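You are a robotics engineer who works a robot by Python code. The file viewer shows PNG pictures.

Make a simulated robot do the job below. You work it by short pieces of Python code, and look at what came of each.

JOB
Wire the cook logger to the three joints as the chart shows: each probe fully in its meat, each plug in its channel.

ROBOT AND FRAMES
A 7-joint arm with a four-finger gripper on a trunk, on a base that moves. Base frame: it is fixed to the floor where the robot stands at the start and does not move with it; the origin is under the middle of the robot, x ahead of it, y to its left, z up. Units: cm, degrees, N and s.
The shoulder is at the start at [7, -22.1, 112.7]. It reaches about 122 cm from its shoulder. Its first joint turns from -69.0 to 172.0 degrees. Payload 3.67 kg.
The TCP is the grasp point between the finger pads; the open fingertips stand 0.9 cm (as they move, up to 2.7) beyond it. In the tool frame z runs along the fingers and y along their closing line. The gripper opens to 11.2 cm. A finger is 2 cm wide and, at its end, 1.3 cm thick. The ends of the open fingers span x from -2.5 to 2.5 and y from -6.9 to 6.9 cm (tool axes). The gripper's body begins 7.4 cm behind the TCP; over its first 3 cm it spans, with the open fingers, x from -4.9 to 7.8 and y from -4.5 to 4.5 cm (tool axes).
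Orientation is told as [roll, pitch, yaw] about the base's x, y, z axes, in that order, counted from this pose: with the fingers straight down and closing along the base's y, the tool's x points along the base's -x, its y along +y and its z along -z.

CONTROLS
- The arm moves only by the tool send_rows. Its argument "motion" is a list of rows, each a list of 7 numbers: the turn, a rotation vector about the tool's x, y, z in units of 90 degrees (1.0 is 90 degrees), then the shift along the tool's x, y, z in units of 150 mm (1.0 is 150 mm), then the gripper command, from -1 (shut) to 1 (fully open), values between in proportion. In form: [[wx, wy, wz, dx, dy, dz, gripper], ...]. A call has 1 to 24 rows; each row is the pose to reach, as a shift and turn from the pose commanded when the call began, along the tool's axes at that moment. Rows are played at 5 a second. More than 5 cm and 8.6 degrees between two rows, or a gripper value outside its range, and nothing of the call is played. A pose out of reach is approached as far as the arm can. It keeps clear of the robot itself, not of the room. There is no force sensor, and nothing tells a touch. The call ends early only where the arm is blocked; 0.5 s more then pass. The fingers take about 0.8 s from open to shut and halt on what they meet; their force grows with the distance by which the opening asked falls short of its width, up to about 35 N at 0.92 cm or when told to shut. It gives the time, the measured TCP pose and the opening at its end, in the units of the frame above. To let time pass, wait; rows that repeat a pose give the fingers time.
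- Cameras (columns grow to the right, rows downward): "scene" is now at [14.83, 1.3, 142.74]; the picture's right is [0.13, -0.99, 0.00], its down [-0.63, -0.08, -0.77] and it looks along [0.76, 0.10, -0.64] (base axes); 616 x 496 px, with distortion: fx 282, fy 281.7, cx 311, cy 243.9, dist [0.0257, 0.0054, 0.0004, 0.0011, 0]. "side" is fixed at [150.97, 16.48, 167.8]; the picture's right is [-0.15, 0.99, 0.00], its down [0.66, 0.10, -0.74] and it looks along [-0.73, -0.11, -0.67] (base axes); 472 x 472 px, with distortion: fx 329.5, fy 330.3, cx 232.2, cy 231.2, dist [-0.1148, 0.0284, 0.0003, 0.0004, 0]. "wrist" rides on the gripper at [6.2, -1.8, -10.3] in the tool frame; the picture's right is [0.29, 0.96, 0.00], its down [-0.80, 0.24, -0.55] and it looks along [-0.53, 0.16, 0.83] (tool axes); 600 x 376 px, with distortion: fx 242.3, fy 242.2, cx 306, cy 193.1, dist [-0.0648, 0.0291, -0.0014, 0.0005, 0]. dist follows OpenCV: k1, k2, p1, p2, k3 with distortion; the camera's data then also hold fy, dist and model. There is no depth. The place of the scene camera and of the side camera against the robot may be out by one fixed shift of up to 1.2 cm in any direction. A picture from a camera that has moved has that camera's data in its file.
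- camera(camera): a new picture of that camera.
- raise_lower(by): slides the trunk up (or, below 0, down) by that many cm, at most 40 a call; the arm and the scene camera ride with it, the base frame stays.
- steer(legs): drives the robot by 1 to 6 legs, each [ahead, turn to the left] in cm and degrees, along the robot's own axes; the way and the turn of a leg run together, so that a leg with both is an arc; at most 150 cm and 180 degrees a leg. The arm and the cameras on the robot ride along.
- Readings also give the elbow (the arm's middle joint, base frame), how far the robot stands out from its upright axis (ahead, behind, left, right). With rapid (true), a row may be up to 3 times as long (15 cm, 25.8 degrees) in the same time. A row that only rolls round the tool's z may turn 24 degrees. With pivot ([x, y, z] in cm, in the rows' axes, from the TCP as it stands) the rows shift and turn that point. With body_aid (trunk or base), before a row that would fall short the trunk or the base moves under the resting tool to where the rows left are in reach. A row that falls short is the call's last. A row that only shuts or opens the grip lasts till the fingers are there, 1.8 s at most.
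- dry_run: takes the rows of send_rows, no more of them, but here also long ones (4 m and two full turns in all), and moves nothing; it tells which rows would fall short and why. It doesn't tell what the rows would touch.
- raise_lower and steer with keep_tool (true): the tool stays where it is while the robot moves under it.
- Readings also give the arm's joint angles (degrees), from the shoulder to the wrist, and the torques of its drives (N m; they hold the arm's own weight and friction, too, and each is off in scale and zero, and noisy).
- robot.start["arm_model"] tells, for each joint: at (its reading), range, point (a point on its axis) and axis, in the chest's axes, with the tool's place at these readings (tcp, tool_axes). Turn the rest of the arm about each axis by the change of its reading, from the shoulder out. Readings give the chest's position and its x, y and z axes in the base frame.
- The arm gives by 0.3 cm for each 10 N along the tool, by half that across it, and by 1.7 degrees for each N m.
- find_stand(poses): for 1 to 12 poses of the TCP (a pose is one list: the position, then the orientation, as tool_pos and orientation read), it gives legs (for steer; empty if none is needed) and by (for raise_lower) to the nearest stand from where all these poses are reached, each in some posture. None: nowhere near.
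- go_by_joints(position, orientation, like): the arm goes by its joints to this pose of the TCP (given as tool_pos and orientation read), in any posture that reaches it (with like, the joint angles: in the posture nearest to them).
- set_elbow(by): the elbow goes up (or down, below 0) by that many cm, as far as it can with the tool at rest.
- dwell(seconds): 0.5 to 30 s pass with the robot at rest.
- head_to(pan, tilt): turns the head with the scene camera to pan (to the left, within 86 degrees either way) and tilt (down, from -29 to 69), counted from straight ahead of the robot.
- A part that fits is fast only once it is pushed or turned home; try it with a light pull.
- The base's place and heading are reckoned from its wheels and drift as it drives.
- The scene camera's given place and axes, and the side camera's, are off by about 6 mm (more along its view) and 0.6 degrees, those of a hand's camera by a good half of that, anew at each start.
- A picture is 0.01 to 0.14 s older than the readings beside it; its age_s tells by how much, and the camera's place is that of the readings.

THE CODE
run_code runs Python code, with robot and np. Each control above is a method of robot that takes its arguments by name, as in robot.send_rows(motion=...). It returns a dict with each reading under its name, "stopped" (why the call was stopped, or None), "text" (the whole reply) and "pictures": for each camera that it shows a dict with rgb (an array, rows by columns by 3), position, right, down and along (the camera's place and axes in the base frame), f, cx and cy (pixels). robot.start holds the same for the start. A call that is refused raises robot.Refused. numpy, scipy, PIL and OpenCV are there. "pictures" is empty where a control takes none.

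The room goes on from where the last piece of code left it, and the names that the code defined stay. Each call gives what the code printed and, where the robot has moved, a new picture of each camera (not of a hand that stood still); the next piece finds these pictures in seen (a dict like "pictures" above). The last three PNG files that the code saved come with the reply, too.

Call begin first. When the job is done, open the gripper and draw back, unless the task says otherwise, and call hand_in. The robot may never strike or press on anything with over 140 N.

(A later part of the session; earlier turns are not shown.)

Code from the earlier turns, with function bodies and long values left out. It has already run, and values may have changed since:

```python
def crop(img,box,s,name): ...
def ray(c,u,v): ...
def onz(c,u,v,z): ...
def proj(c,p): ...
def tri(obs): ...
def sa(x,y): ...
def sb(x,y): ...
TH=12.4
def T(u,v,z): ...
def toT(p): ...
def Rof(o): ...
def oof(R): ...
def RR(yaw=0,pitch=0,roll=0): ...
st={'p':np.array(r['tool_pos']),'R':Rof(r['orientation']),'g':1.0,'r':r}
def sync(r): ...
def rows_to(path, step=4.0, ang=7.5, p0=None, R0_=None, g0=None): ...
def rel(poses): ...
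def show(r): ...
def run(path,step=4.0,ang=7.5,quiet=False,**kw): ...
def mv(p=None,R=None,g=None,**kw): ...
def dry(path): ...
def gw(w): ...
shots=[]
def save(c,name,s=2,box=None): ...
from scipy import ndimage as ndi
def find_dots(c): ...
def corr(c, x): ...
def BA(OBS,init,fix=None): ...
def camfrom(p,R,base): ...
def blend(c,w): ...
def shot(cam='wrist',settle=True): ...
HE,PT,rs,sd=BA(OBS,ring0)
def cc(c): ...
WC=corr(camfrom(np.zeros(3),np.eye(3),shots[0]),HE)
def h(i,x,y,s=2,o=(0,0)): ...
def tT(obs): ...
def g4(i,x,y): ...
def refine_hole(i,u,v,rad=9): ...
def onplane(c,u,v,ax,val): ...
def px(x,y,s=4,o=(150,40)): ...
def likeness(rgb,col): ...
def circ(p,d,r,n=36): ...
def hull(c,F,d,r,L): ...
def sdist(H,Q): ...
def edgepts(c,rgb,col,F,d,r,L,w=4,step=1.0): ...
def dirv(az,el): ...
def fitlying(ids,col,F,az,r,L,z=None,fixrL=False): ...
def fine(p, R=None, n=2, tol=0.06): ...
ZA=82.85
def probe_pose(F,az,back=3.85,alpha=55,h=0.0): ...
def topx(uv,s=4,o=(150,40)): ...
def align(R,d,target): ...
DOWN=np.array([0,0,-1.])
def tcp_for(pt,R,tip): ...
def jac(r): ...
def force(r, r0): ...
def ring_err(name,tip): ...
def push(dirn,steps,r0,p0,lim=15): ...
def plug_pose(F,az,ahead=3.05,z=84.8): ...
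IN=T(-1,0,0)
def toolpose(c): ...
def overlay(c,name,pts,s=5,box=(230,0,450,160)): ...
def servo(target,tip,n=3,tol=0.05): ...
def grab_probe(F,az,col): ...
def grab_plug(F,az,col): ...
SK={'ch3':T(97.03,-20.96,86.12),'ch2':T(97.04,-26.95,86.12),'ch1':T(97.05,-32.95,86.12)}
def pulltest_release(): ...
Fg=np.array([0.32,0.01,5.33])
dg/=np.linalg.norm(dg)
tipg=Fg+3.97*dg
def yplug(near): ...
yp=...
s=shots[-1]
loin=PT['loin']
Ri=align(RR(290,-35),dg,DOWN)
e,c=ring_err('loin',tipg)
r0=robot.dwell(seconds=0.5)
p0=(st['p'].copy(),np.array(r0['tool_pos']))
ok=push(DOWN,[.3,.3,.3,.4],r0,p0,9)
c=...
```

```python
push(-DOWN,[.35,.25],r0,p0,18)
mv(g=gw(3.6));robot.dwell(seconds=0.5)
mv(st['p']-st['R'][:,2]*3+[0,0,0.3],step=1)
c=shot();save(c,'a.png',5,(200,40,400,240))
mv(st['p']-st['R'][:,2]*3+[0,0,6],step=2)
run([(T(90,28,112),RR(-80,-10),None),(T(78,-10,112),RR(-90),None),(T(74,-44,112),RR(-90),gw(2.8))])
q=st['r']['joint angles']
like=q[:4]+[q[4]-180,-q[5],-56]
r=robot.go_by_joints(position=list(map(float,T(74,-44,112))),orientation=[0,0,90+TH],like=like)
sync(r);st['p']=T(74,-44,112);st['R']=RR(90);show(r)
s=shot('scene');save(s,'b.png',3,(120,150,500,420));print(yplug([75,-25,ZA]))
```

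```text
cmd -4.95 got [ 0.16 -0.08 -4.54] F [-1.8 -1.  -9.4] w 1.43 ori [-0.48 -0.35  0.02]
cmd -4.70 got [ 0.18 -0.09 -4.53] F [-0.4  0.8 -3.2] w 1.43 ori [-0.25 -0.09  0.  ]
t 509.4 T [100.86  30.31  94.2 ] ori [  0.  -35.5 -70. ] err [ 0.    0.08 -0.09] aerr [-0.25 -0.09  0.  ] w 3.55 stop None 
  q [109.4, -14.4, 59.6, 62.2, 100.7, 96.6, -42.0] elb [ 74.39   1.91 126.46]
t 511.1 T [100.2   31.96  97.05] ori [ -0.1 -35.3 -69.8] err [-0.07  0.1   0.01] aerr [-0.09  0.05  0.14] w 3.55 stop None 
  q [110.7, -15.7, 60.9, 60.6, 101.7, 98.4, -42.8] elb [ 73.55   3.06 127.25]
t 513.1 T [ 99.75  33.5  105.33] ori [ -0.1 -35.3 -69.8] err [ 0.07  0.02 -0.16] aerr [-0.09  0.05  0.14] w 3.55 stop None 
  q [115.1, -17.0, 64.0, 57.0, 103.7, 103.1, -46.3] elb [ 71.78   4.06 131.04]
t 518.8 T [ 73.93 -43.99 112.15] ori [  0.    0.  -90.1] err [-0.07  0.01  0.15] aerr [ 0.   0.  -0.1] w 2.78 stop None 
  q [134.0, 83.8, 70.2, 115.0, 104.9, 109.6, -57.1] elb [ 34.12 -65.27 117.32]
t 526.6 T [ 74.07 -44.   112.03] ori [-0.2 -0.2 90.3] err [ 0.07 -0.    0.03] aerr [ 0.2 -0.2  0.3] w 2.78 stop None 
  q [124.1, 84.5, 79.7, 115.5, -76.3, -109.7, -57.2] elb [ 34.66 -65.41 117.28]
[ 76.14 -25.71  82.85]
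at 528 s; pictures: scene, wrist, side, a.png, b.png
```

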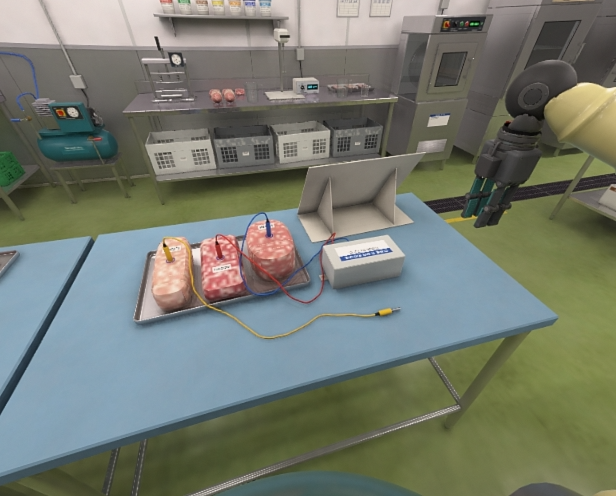

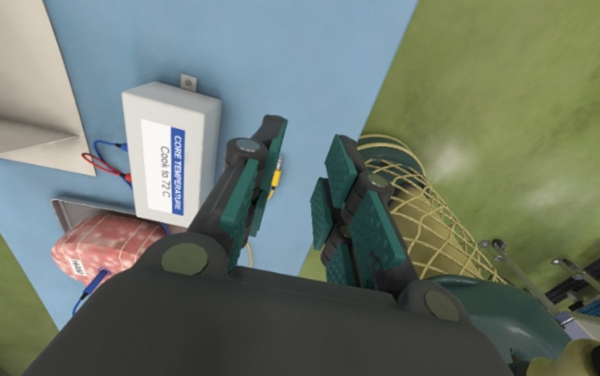

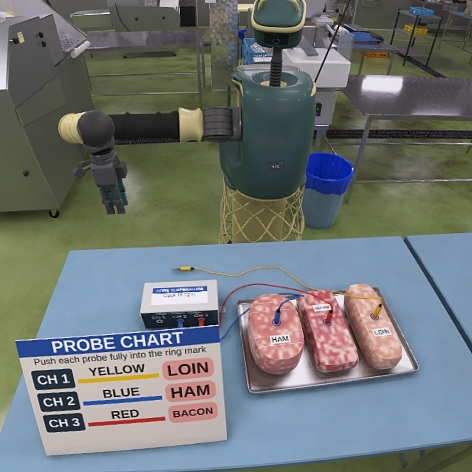

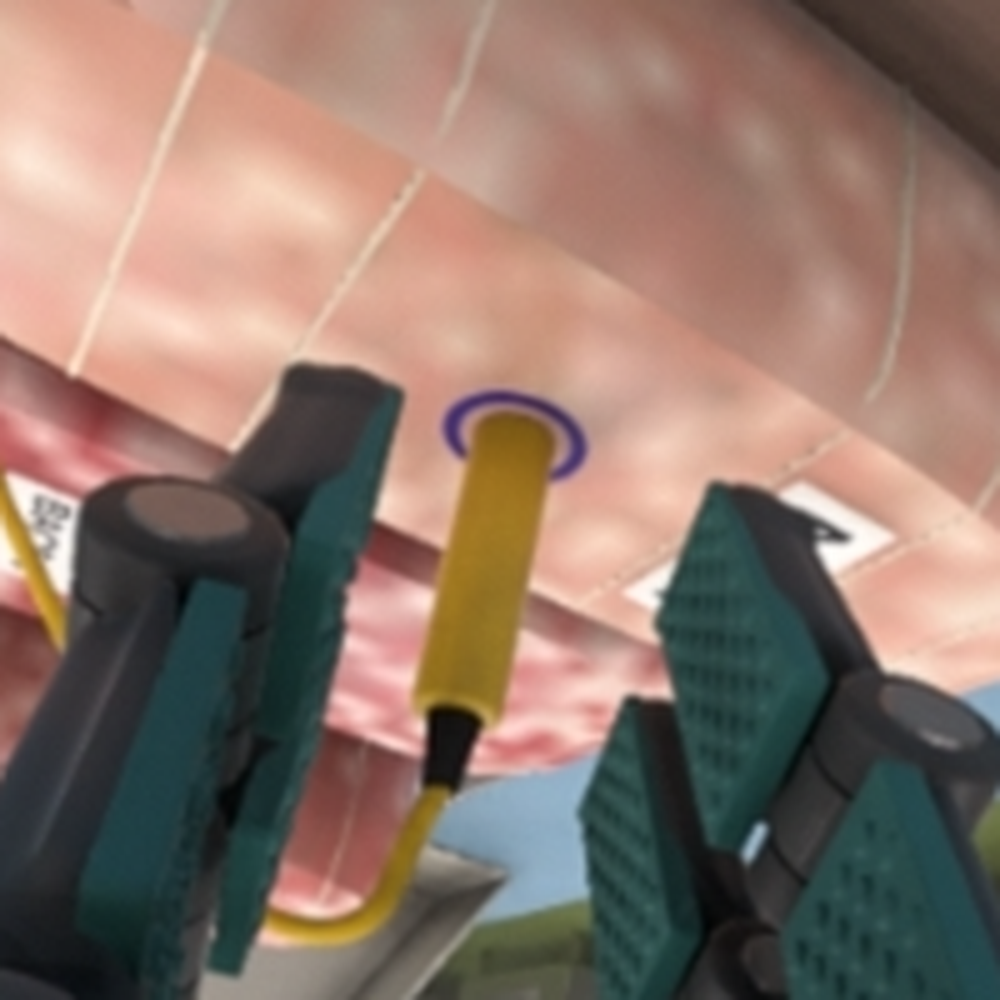

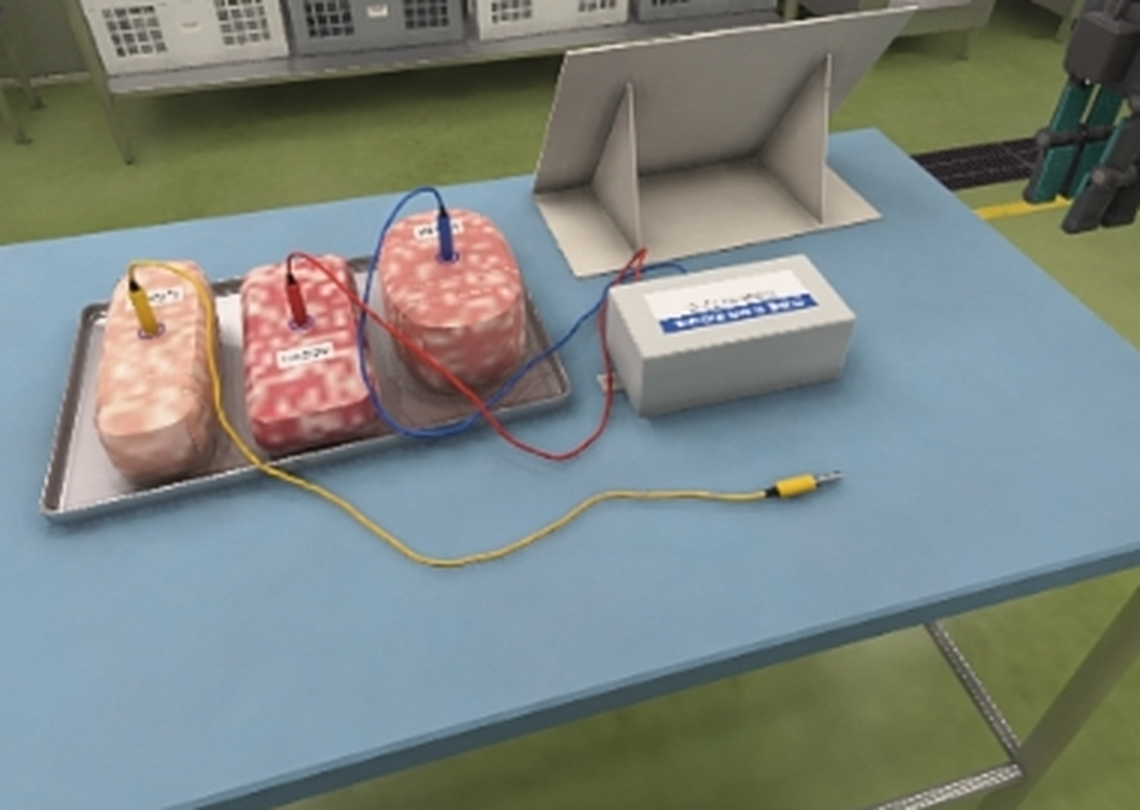

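```python
p,R=plug_pose([75.3,-27.2],-90)
mv(p+[0,0,16],R);mv(p+[0,0,8],R,step=2.5);c=shot();a=c['id']
lk=likeness(c['rgb'],'yellow');m=ndi.binary_opening(lk>0.55,np.ones((7,7)));y,x=ndi.center_of_mass(m);ctr=toT(onz(cc(c),x,y,ZA));print(ctr)
Fp,_,_=res=fitlying([a],'yellow',[ctr[0],ctr[1]-1.68,ZA],-90,.68,3.35,z=ZA,fixrL=True);print(res)
p,R=plug_pose(Fp,Fp[3])
mv(p+[0,0,3.5],R,step=2);c=shot();save(c,'a.png',4,(150,0,450,260))
Fp,_,_=res=fitlying([a,a+1],'yellow',Fp[:3],Fp[3],.68,3.35,z=ZA);print(res)
```

```text
t 529.2 T [ 75.23 -24.22 100.89] ori [ 0.  -0.1 90.2] err [-0.07 -0.07  0.09] aerr [0.1 0.  0.2] w 2.78 stop None 
  q [116.6, 70.9, 73.3, 128.3, -78.1, -91.5, -34.0] elb [ 45.67 -62.31 120.8 ]
t 530.4 T [ 75.22 -24.19  92.81] ori [ 0.1 -0.2 90.1] err [-0.08 -0.04  0.01] aerr [0.2 0.1 0.1] w 2.78 stop None 
  q [110.5, 71.5, 69.5, 129.7, -85.6, -85.0, -33.4] elb [ 46.23 -62.37 118.6 ]
[ 74.49 -26.71  82.85]
(array([ 74.54, -28.35,  82.85, -88.4 ,   0.68,   3.35]), 0.26007909595397444, [120])
t 531.8 T [ 74.31 -25.36  88.38] ori [ 0.1 -0.3 91.6] err [-0.14 -0.05  0.08] aerr [ 0.3   0.11 -0.  ] w 2.78 stop None 
  q [107.8, 73.2, 67.2, 130.5, -89.7, -82.2, -35.5] elb [ 44.71 -62.91 116.81]
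(array([ 74.48, -28.34,  82.85, -88.48,   0.69,   3.27]), 0.5823498798719842, [118, 137])
at 532 s; pictures: scene, wrist, side, a.png
```

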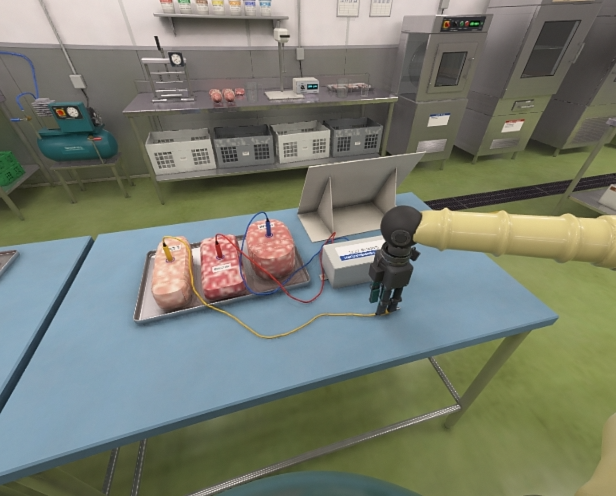

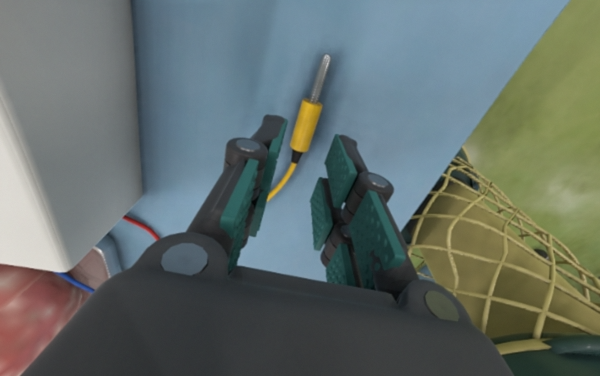

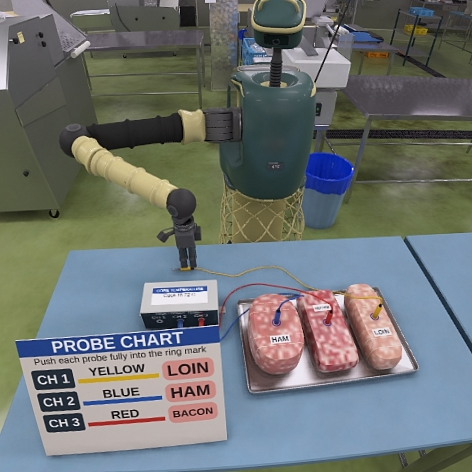

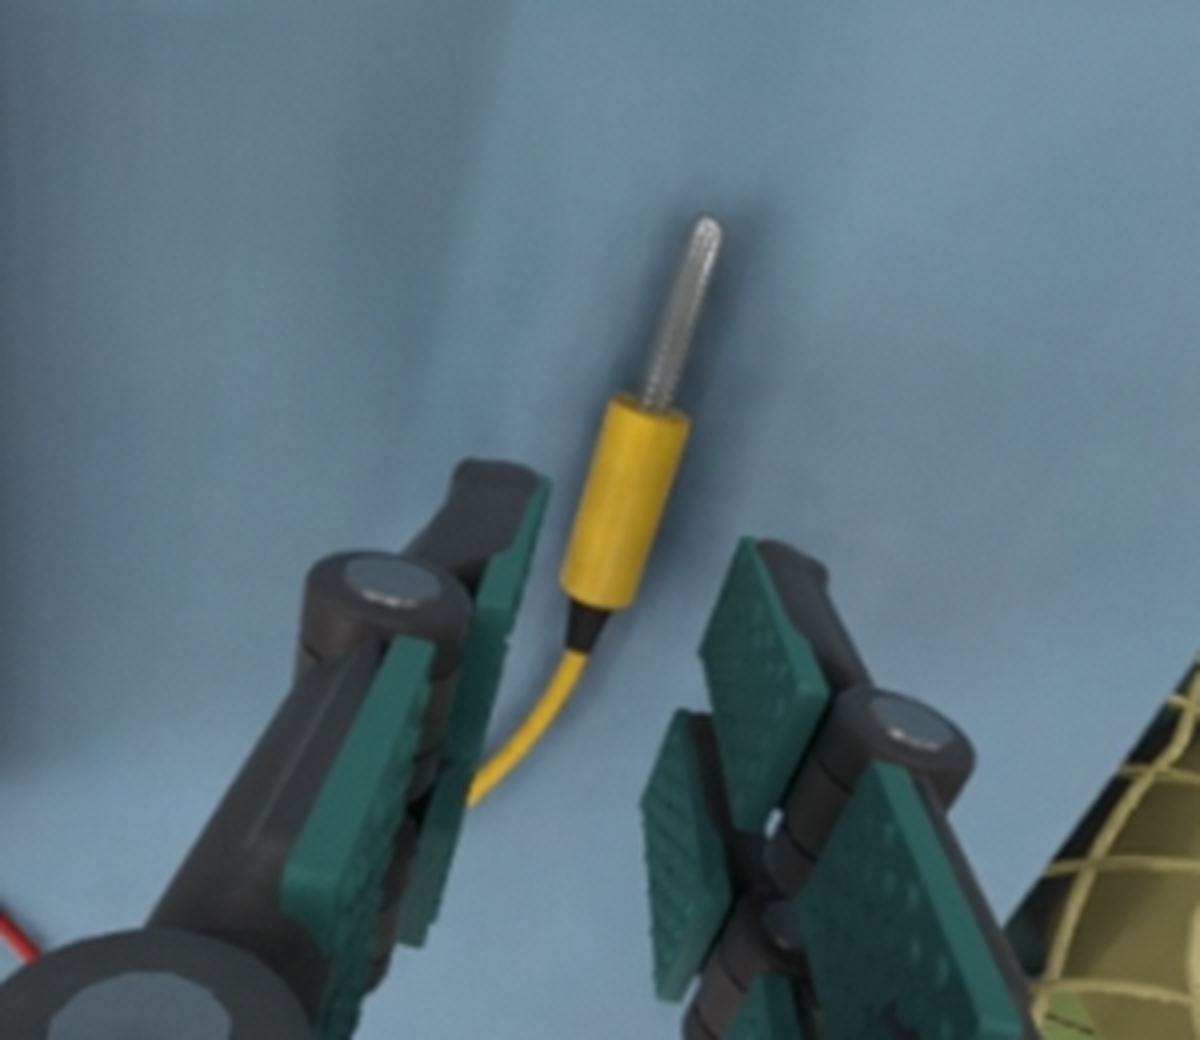

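```python
i=c['id']
t1=toT(onz(*h(i,710,214,4,(150,0)),ZA));t2=toT(onz(*h(i,578,650,4,(150,0)),ZA));az=np.degrees(np.arctan2(*(t1-t2)[1::-1]));print(t1,t2,az)
Fg,dg=grab_plug([74.48,-28.37],(az-88.48)/2,'yellow')
```

```text
[ 74.56 -31.41  82.85] [ 74.31 -23.84  82.85] -88.09128304350513
t 535.9 T [ 74.44 -25.31  84.88] ori [ 0.  -0.3 91.6] err [-0.02  0.07  0.16] aerr [ 0.3   0.01 -0.11] w 2.78 stop None 
  q [105.7, 72.6, 64.6, 130.0, -92.9, -79.0, -35.0] elb [ 45.32 -62.46 116.25]
(array([ 74.46, -28.37,  82.85, -88.3 ,   0.69,   3.35]), 0.3793073586746264, [166])
t 538.0 T [ 74.43 -25.3   84.88] ori [ 0.2  0.2 91.6] err [-0.03  0.07  0.16] aerr [-0.21  0.19 -0.11] w 1.41 stop None 
  q [105.8, 72.4, 64.5, 129.9, -93.0, -79.3, -34.8] elb [ 45.63 -62.51 116.25]
tcp [ 74.42 -25.28  84.87] [ 74.44 -25.31  84.88]
[3.09 0.02 2.03] [ 1. -0.  0.]
t 540.0 T [ 74.39 -25.3   86.71] ori [ 0.2  0.2 91.6] err [-0.07  0.08 -0.01] aerr [-0.21  0.19 -0.11] w 1.41 stop None 
  q [106.8, 72.7, 66.0, 130.1, -91.3, -81.0, -35.1] elb [ 45.38 -62.63 116.5 ]
[array([676.92, 144.09]), array([579.74, 444.18]), array([494.38, 708.98])]
at 541 s; pictures: scene, wrist, side, b.png
```

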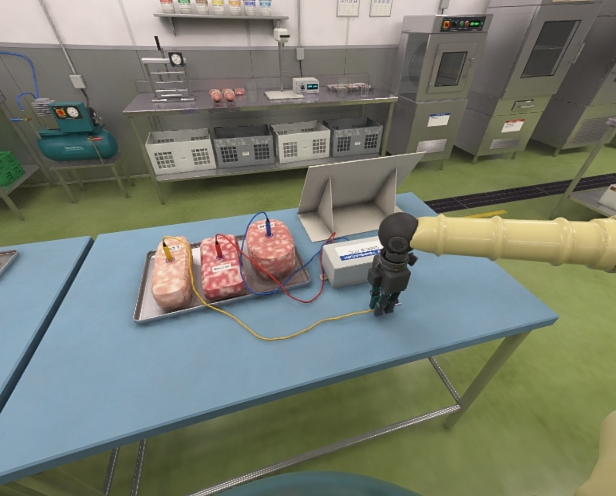

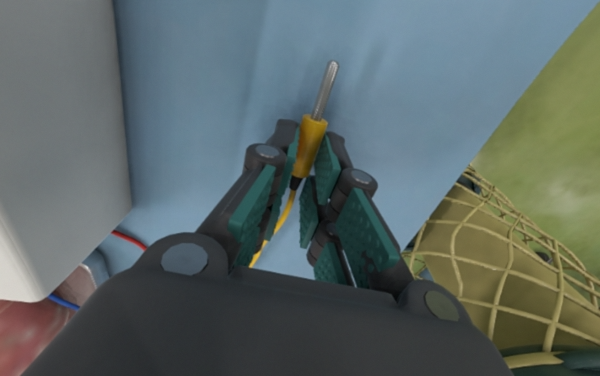

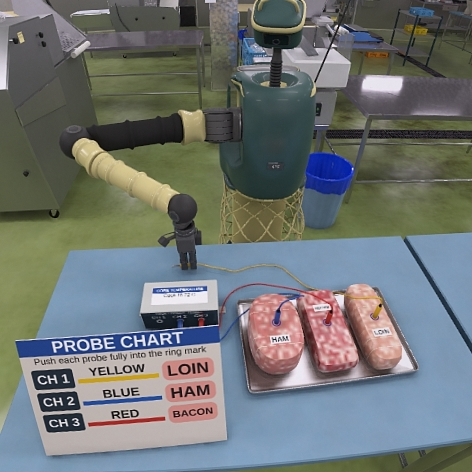

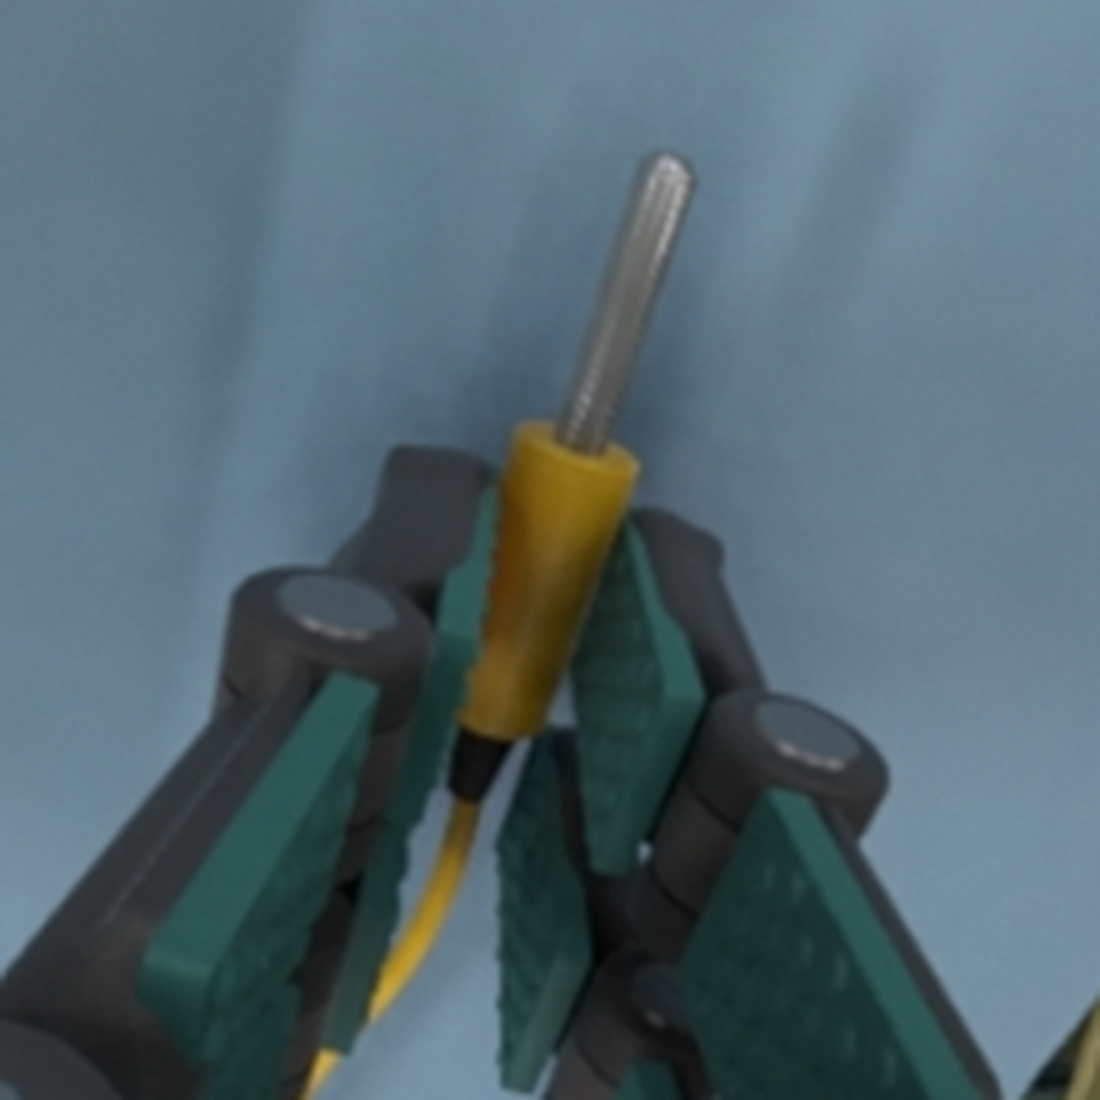

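```python
Fg=np.array([3.04,0.0,2.01]);dg=np.array([1,-0.002,0.]);dg/=np.linalg.norm(dg);tipg=Fg+3*dg;print(topx(proj(WC,tipg),5,(200,30)))
robot.head_to(pan=-8,tilt=36)
run([(T(77,-26,100),RR(75),None),(T(82,-27,115),RR(45),None),(T(89,-29,124),RR(25),None)],step=1.6,ang=4)
s=shot('scene');save(s,'a.png',3,(130,60,520,380))
s2=shot('side',False);save(s2,'b.png',4,(130,170,430,380))
```

```text
[673.44 148.66]
t 548.2 T [ 89.08 -29.04 123.92] ori [ 0.  -0.1 25.3] err [ 0.08 -0.04 -0.08] aerr [ 0.04 -0.09  0.3 ] w 1.41 stop None 
  q [133.2, 56.6, 69.5, 96.9, -65.3, -103.4, 13.7] elb [ 50.78 -55.58 133.63]
at 549 s; pictures: scene, wrist, side, a.png, b.png
```

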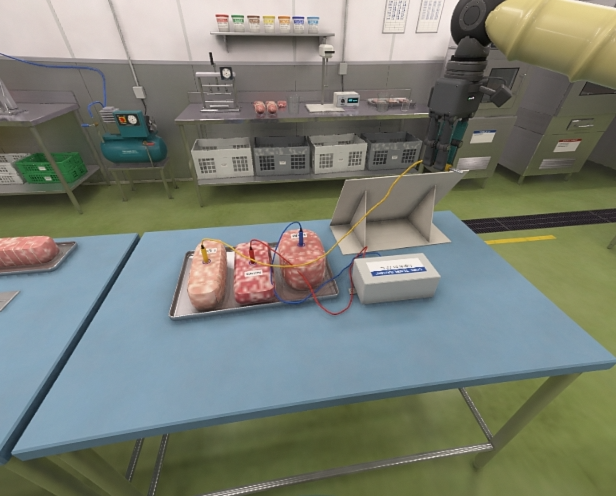

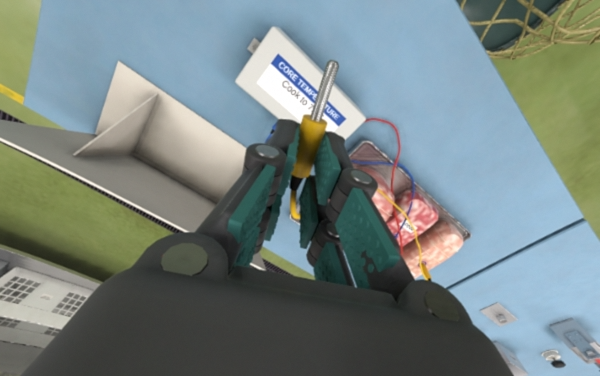

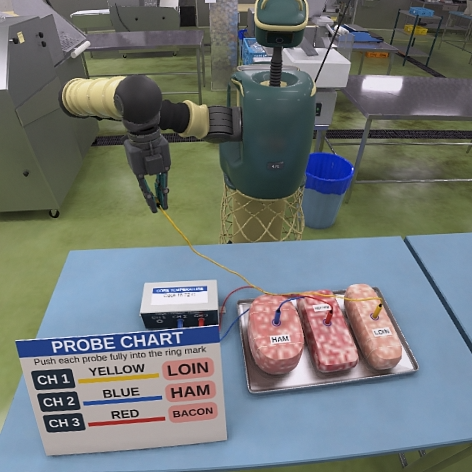

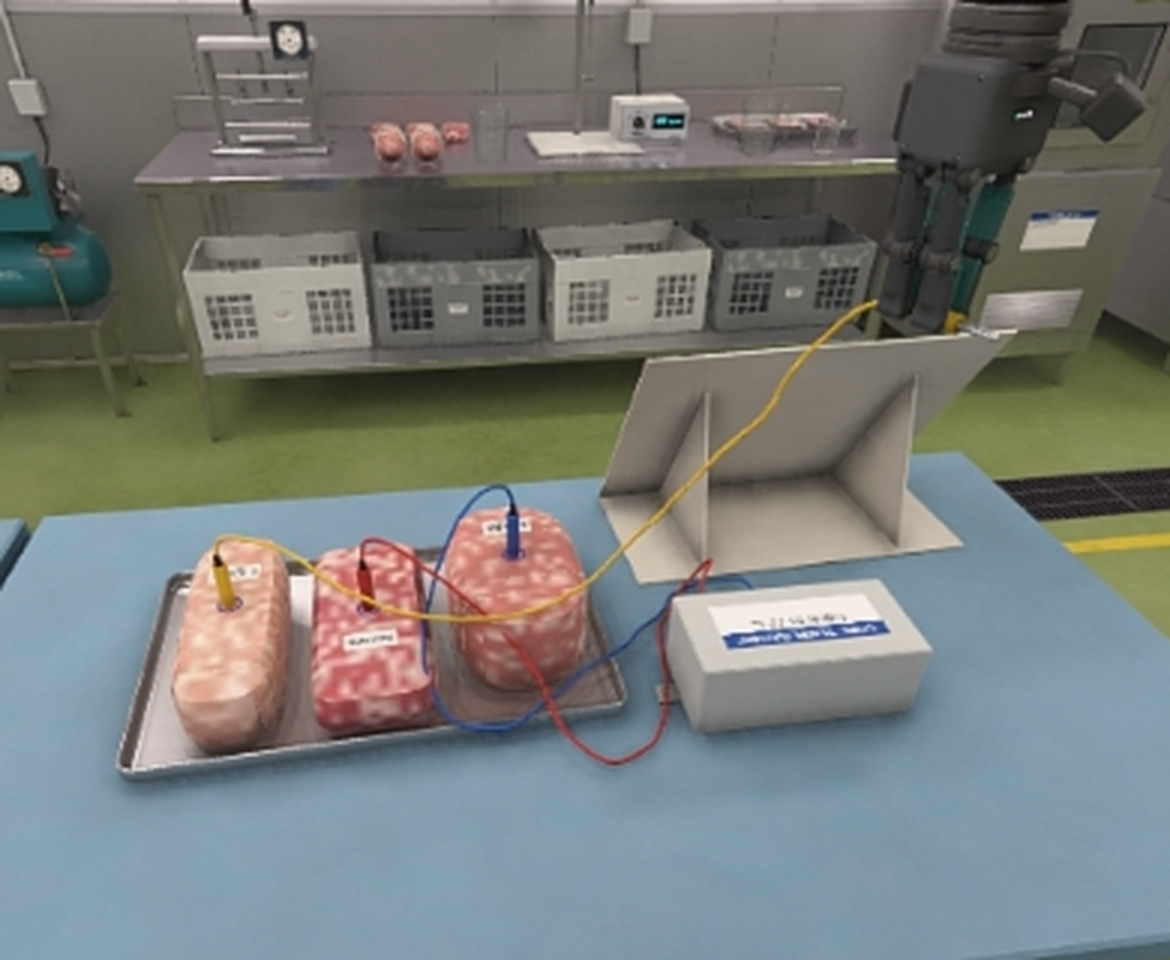

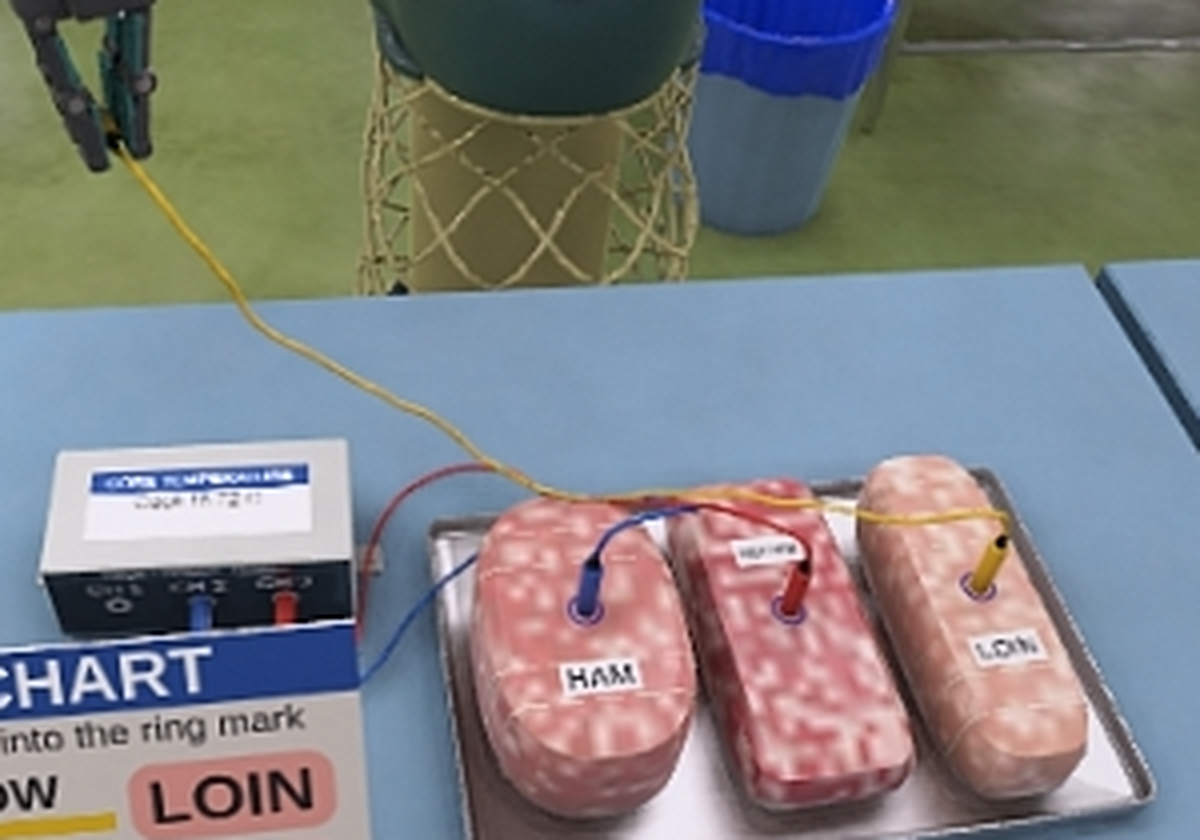

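```python
run([(T(99,-30,125),RR(20),None),(T(104,-31,121),RR(18),None),(T(104.3,-33,108),RR(12),None),(T(104.5,-33,98),RR(6),None)],step=1.3,ang=4)
s=shot('scene');save(s,'a.png',4,(160,150,460,340))
c=shot('wrist',False);save(c,'b.png',2)
```

```text
t 556.1 T [104.52 -32.91  97.99] ori [0.  0.2 5.9] err [ 0.02  0.09 -0.01] aerr [-0.02  0.2  -0.1 ] w 1.41 stop None 
  q [113.5, 50.2, 61.5, 82.7, -73.8, -82.4, 21.8] elb [ 60.64 -52.14 125.5 ]
at 557 s; pictures: scene, wrist, side, a.png, b.png
```

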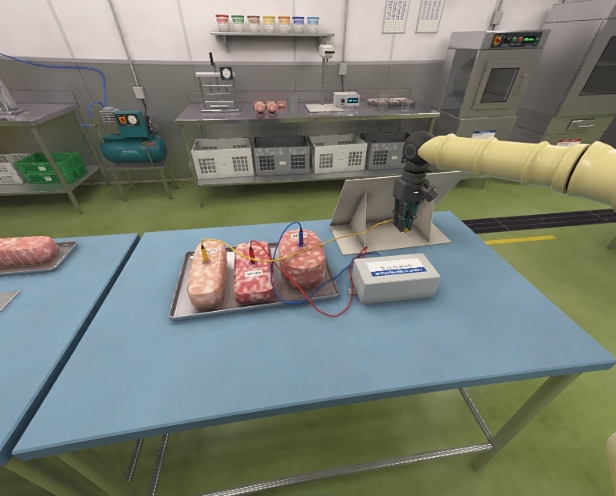

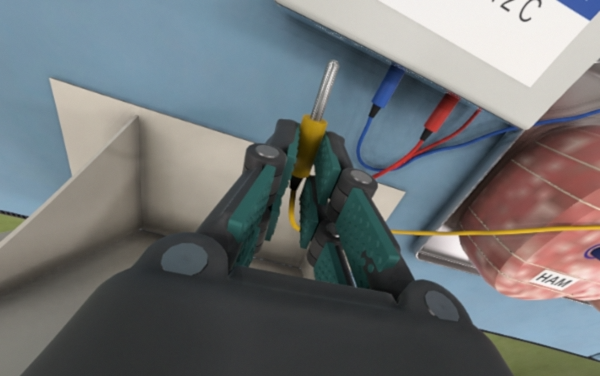

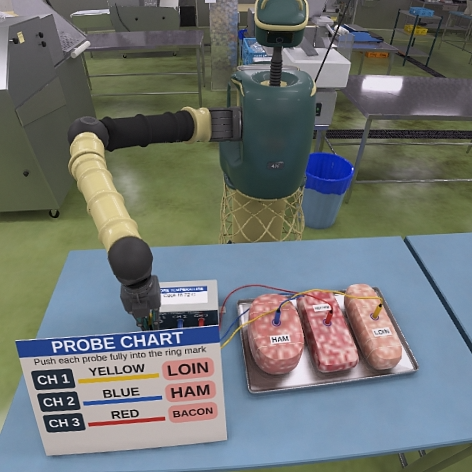

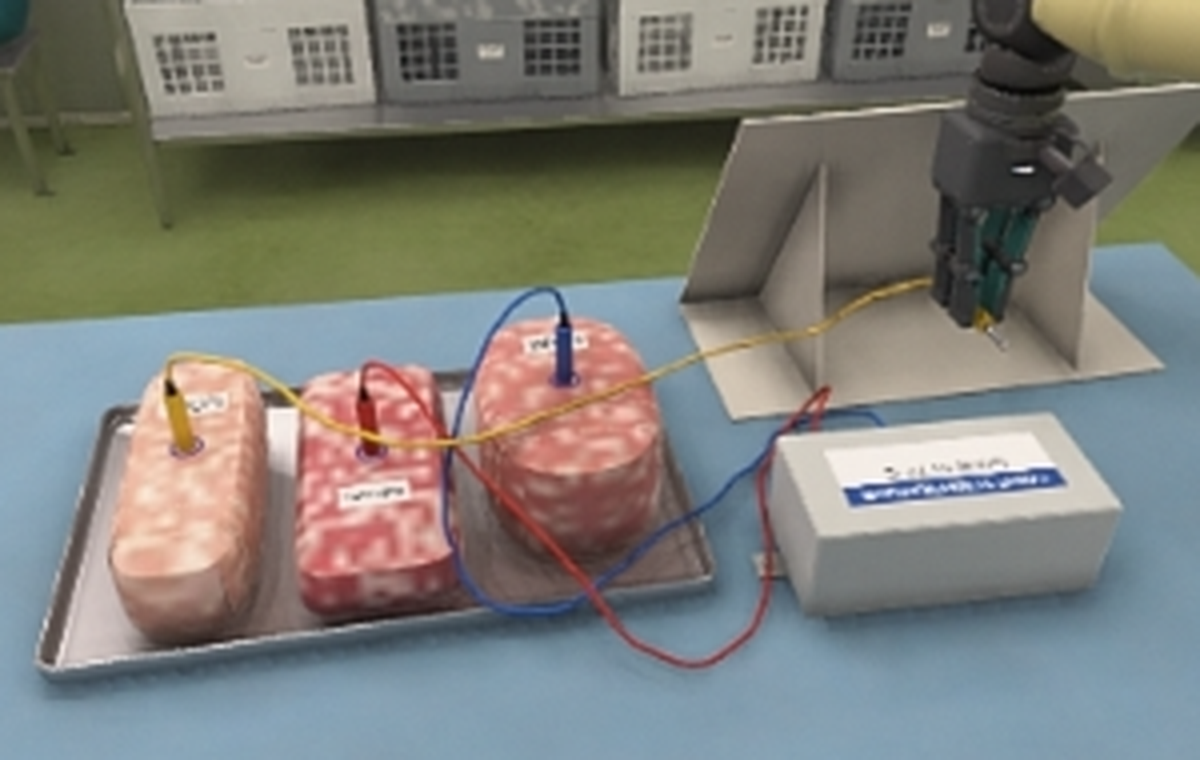

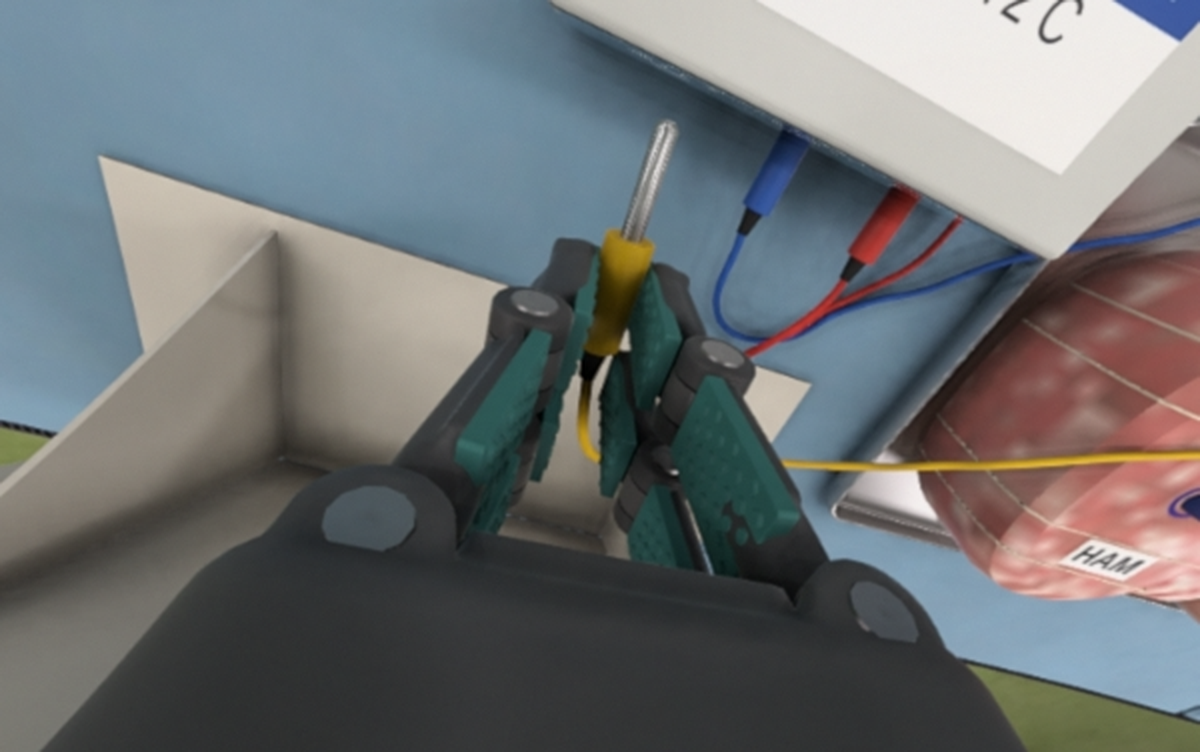

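```python
Ri=align(RR(0),dg,IN)
run([(T(104.3,-33,92),Ri,None),(SK['ch1']-IN*1.3-Ri@tipg+[0,0,.1],Ri,None)],step=0.9)
c=servo(SK['ch1']-IN*1.3,tipg,2)
print('blue plug',fitlying([c['id']],'blue',[97.04,-26.95,86.12],180,.68,3.35,z=86.12,fixrL=True))
overlay(c,'a.png',[circ(SK['ch1'],IN,0.85,12),circ(SK['ch2']-IN*3.35,IN,0.7,24)],4,(230,0,600,260))
s=shot('scene',False);save(s,'b.png',4,(160,150,460,340))
```

```text
t 559.8 T [104.53 -33.15  88.04] ori [0.1 0.  0.1] err [ 0.14 -0.19 -0.19] aerr [ 0.1  -0.    0.21] w 1.41 stop None 
  q [108.2, 49.8, 58.4, 83.1, -75.7, -74.5, 27.9] elb [ 61.76 -51.65 122.38]
err [-0.07  0.16  0.06] dir [-57.3   -0.2    0.05]
err [ 0.04 -0.12 -0.12] dir [-57.3   -0.22  -0.  ]
blue plug (array([ 97.05, -26.95,  86.12, 179.85,   0.68,   3.35]), 0.2833066292321817, [196])
at 562 s; pictures: scene, wrist, side, a.png, b.png
```

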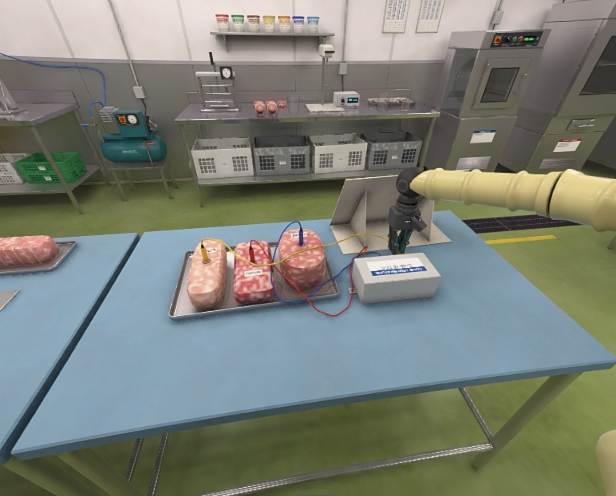

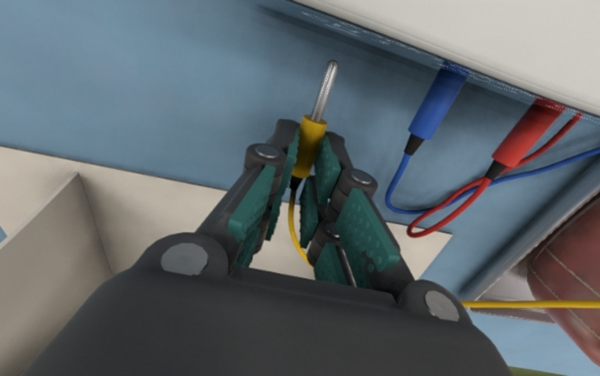

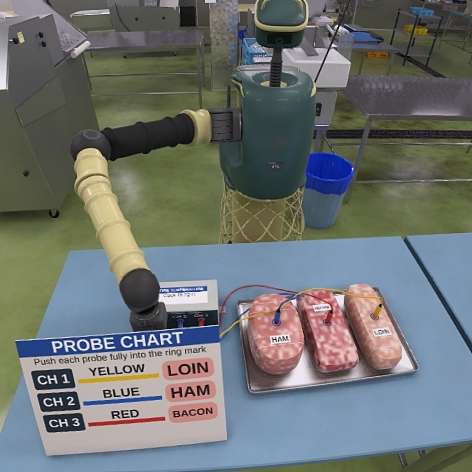

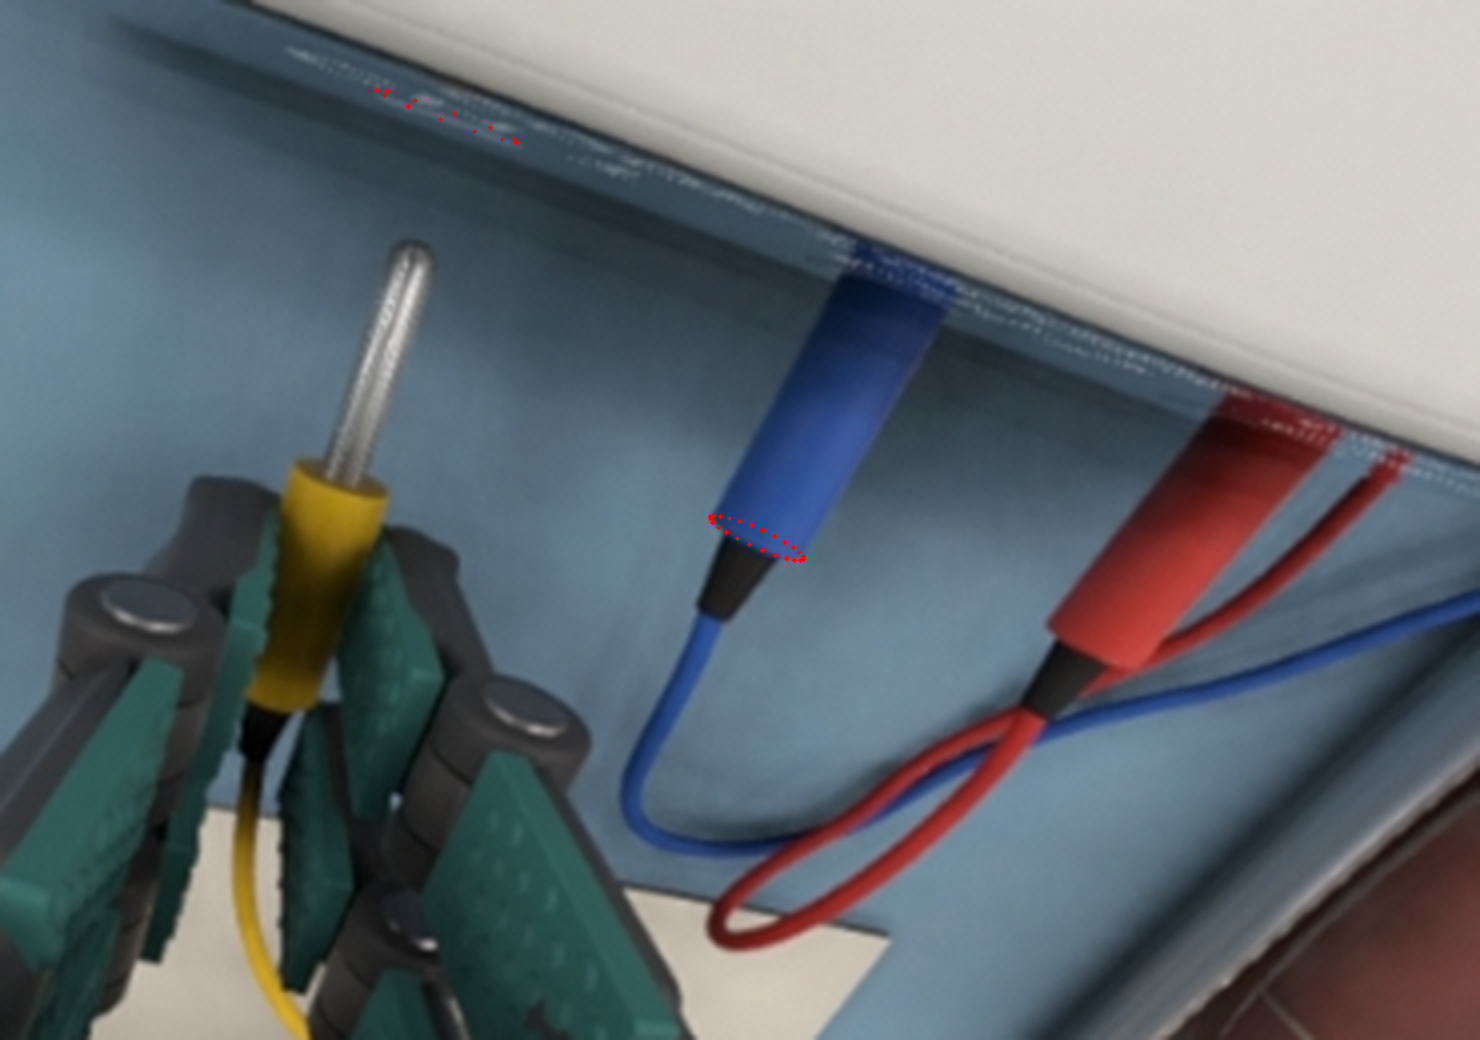

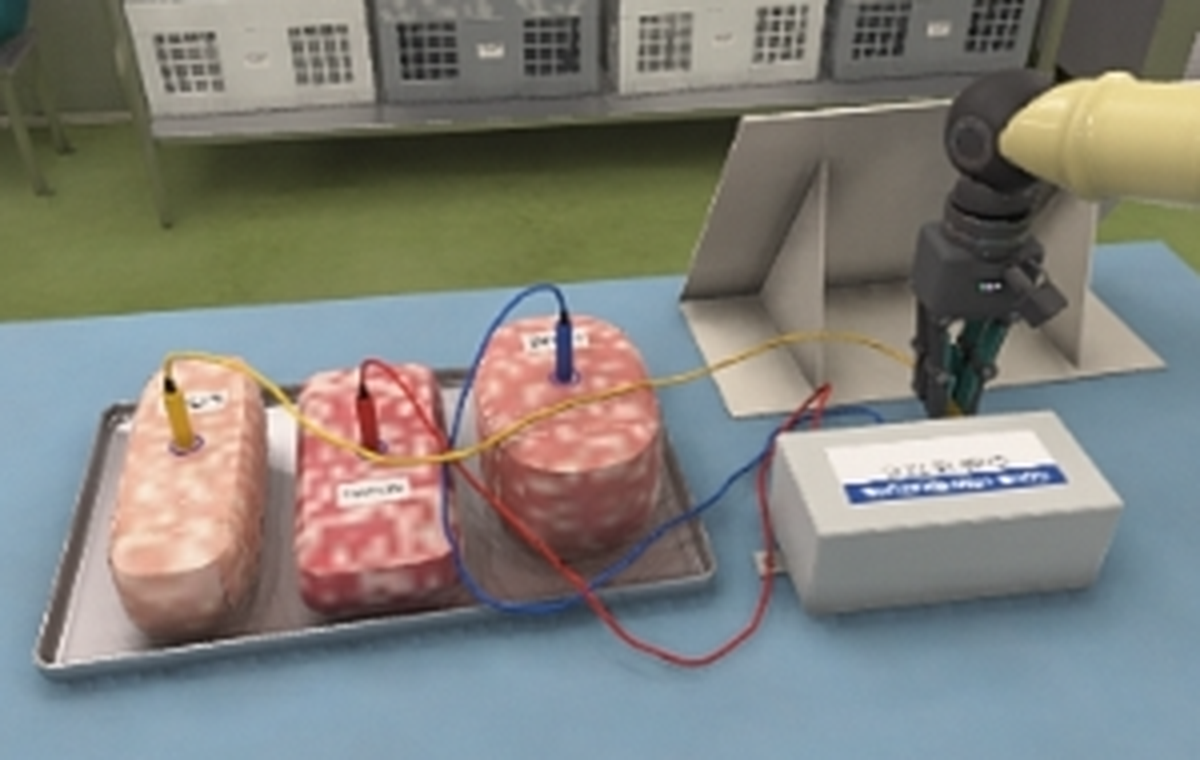

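```python
mv(st['p']+IN*0.8+T(0,-.06,-.06),step=.4,quiet=True)
for k in range(4):
    c=shot();p,R=toolpose(c);e=SK['ch1']-IN*0.5-(p+R@tipg);print(toT(e))
    if np.linalg.norm(toT(e)[1:])<0.07: break
    mv(st['p']+0.5*e,quiet=True)
r0=robot.dwell(seconds=0.5);p0=(st['p'].copy(),np.array(r0['tool_pos']))
ok=push(IN,[.25]*6,r0,p0,8)
c=shot();save(c,'a.png',5,(200,30,420,250));p,R=toolpose(c);print('tip',toT(p+R@tipg))
if ok:
    push(IN,[.4,.4,.3,.3,.3,.2,.2,.15,.15,.15,.15,.1],r0,p0,16)
    c=shot();save(c,'b.png',5,(200,30,420,250));p,R=toolpose(c);print('handle front',toT(p+R@Fg))
```

```text
[ 0.02 -0.07 -0.05]
[ 0.03 -0.08 -0.01]
[ 0.03 -0.08 -0.01]
[-0.01 -0.    0.03]
cmd 0.25 got [-0.22 -0.02  0.01] F [ 0.2 -0.2 -0.3] w 1.41 ori [ 0.1  -0.    0.21]
cmd 0.50 got [-0.46 -0.   -0.03] F [ 1.5  0.5 -1. ] w 1.41 ori [ 0.1  -0.    0.21]
cmd 0.75 got [-0.75 -0.2   0.15] F [ 0.5  0.2 -0.9] w 1.41 ori [ 0.1  -0.    0.21]
cmd 1.00 got [-0.95 -0.1   0.12] F [ 1.4  0.8 -0.9] w 1.41 ori [ 0.1  -0.    0.21]
cmd 1.25 got [-1.15 -0.04  0.08] F [ 2.2  0.5 -1.1] w 1.41 ori [ 0.1  -0.    0.11]
cmd 1.50 got [-1.49 -0.06  0.1 ] F [ 0.7 -0.2 -1.3] w 1.41 ori [ 0.1  -0.1   0.11]
tip [ 96.07 -33.02  86.14]
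cmd 1.90 got [-1.87 -0.04  0.  ] F [-1.1 -0.2 -1.1] w 1.41 ori [ 0.2  -0.    0.01]
cmd 2.30 got [-2.15  0.    0.05] F [-0.8  0.3 -1. ] w 1.41 ori [ 0.2  -0.1   0.11]
cmd 2.60 got [-2.3  -0.06  0.06] F [-4.9  1.5 -1.3] w 1.41 ori [ 0.1  -0.3   0.11]
cmd 2.90 got [-2.64 -0.1   0.11] F [-10.4   1.9  -3.1] w 1.41 ori [ 0.1  -0.4   0.11]
cmd 3.20 got [-2.96  0.05 -0.02] F [-7.2  0.6 -3.1] w 1.41 ori [ 0.2  -0.4   0.22]
cmd 3.40 got [-3.07  0.04  0.11] F [-6.7  0.7 -3.5] w 1.41 ori [ 0.2  -0.4   0.22]
cmd 3.60 got [-3.4  -0.05  0.25] F [-6.7  1.2 -2.4] w 1.41 ori [ 0.2  -0.4   0.12]
cmd 3.75 got [-3.5   0.1   0.16] F [-7.4  0.8 -1.4] w 1.41 ori [ 0.2  -0.4   0.22]
cmd 3.90 got [-3.51  0.11  0.17] F [-10.    1.7  -1.8] w 1.41 ori [ 0.2  -0.5   0.22]
cmd 4.05 got [-3.52  0.11  0.18] F [-16.3   2.3  -2.4] w 1.41 ori [ 0.2  -0.7   0.42]
limit
handle front [ 97.09 -32.89  86.18]
at 584 s; pictures: scene, wrist, side, a.png, b.png
```

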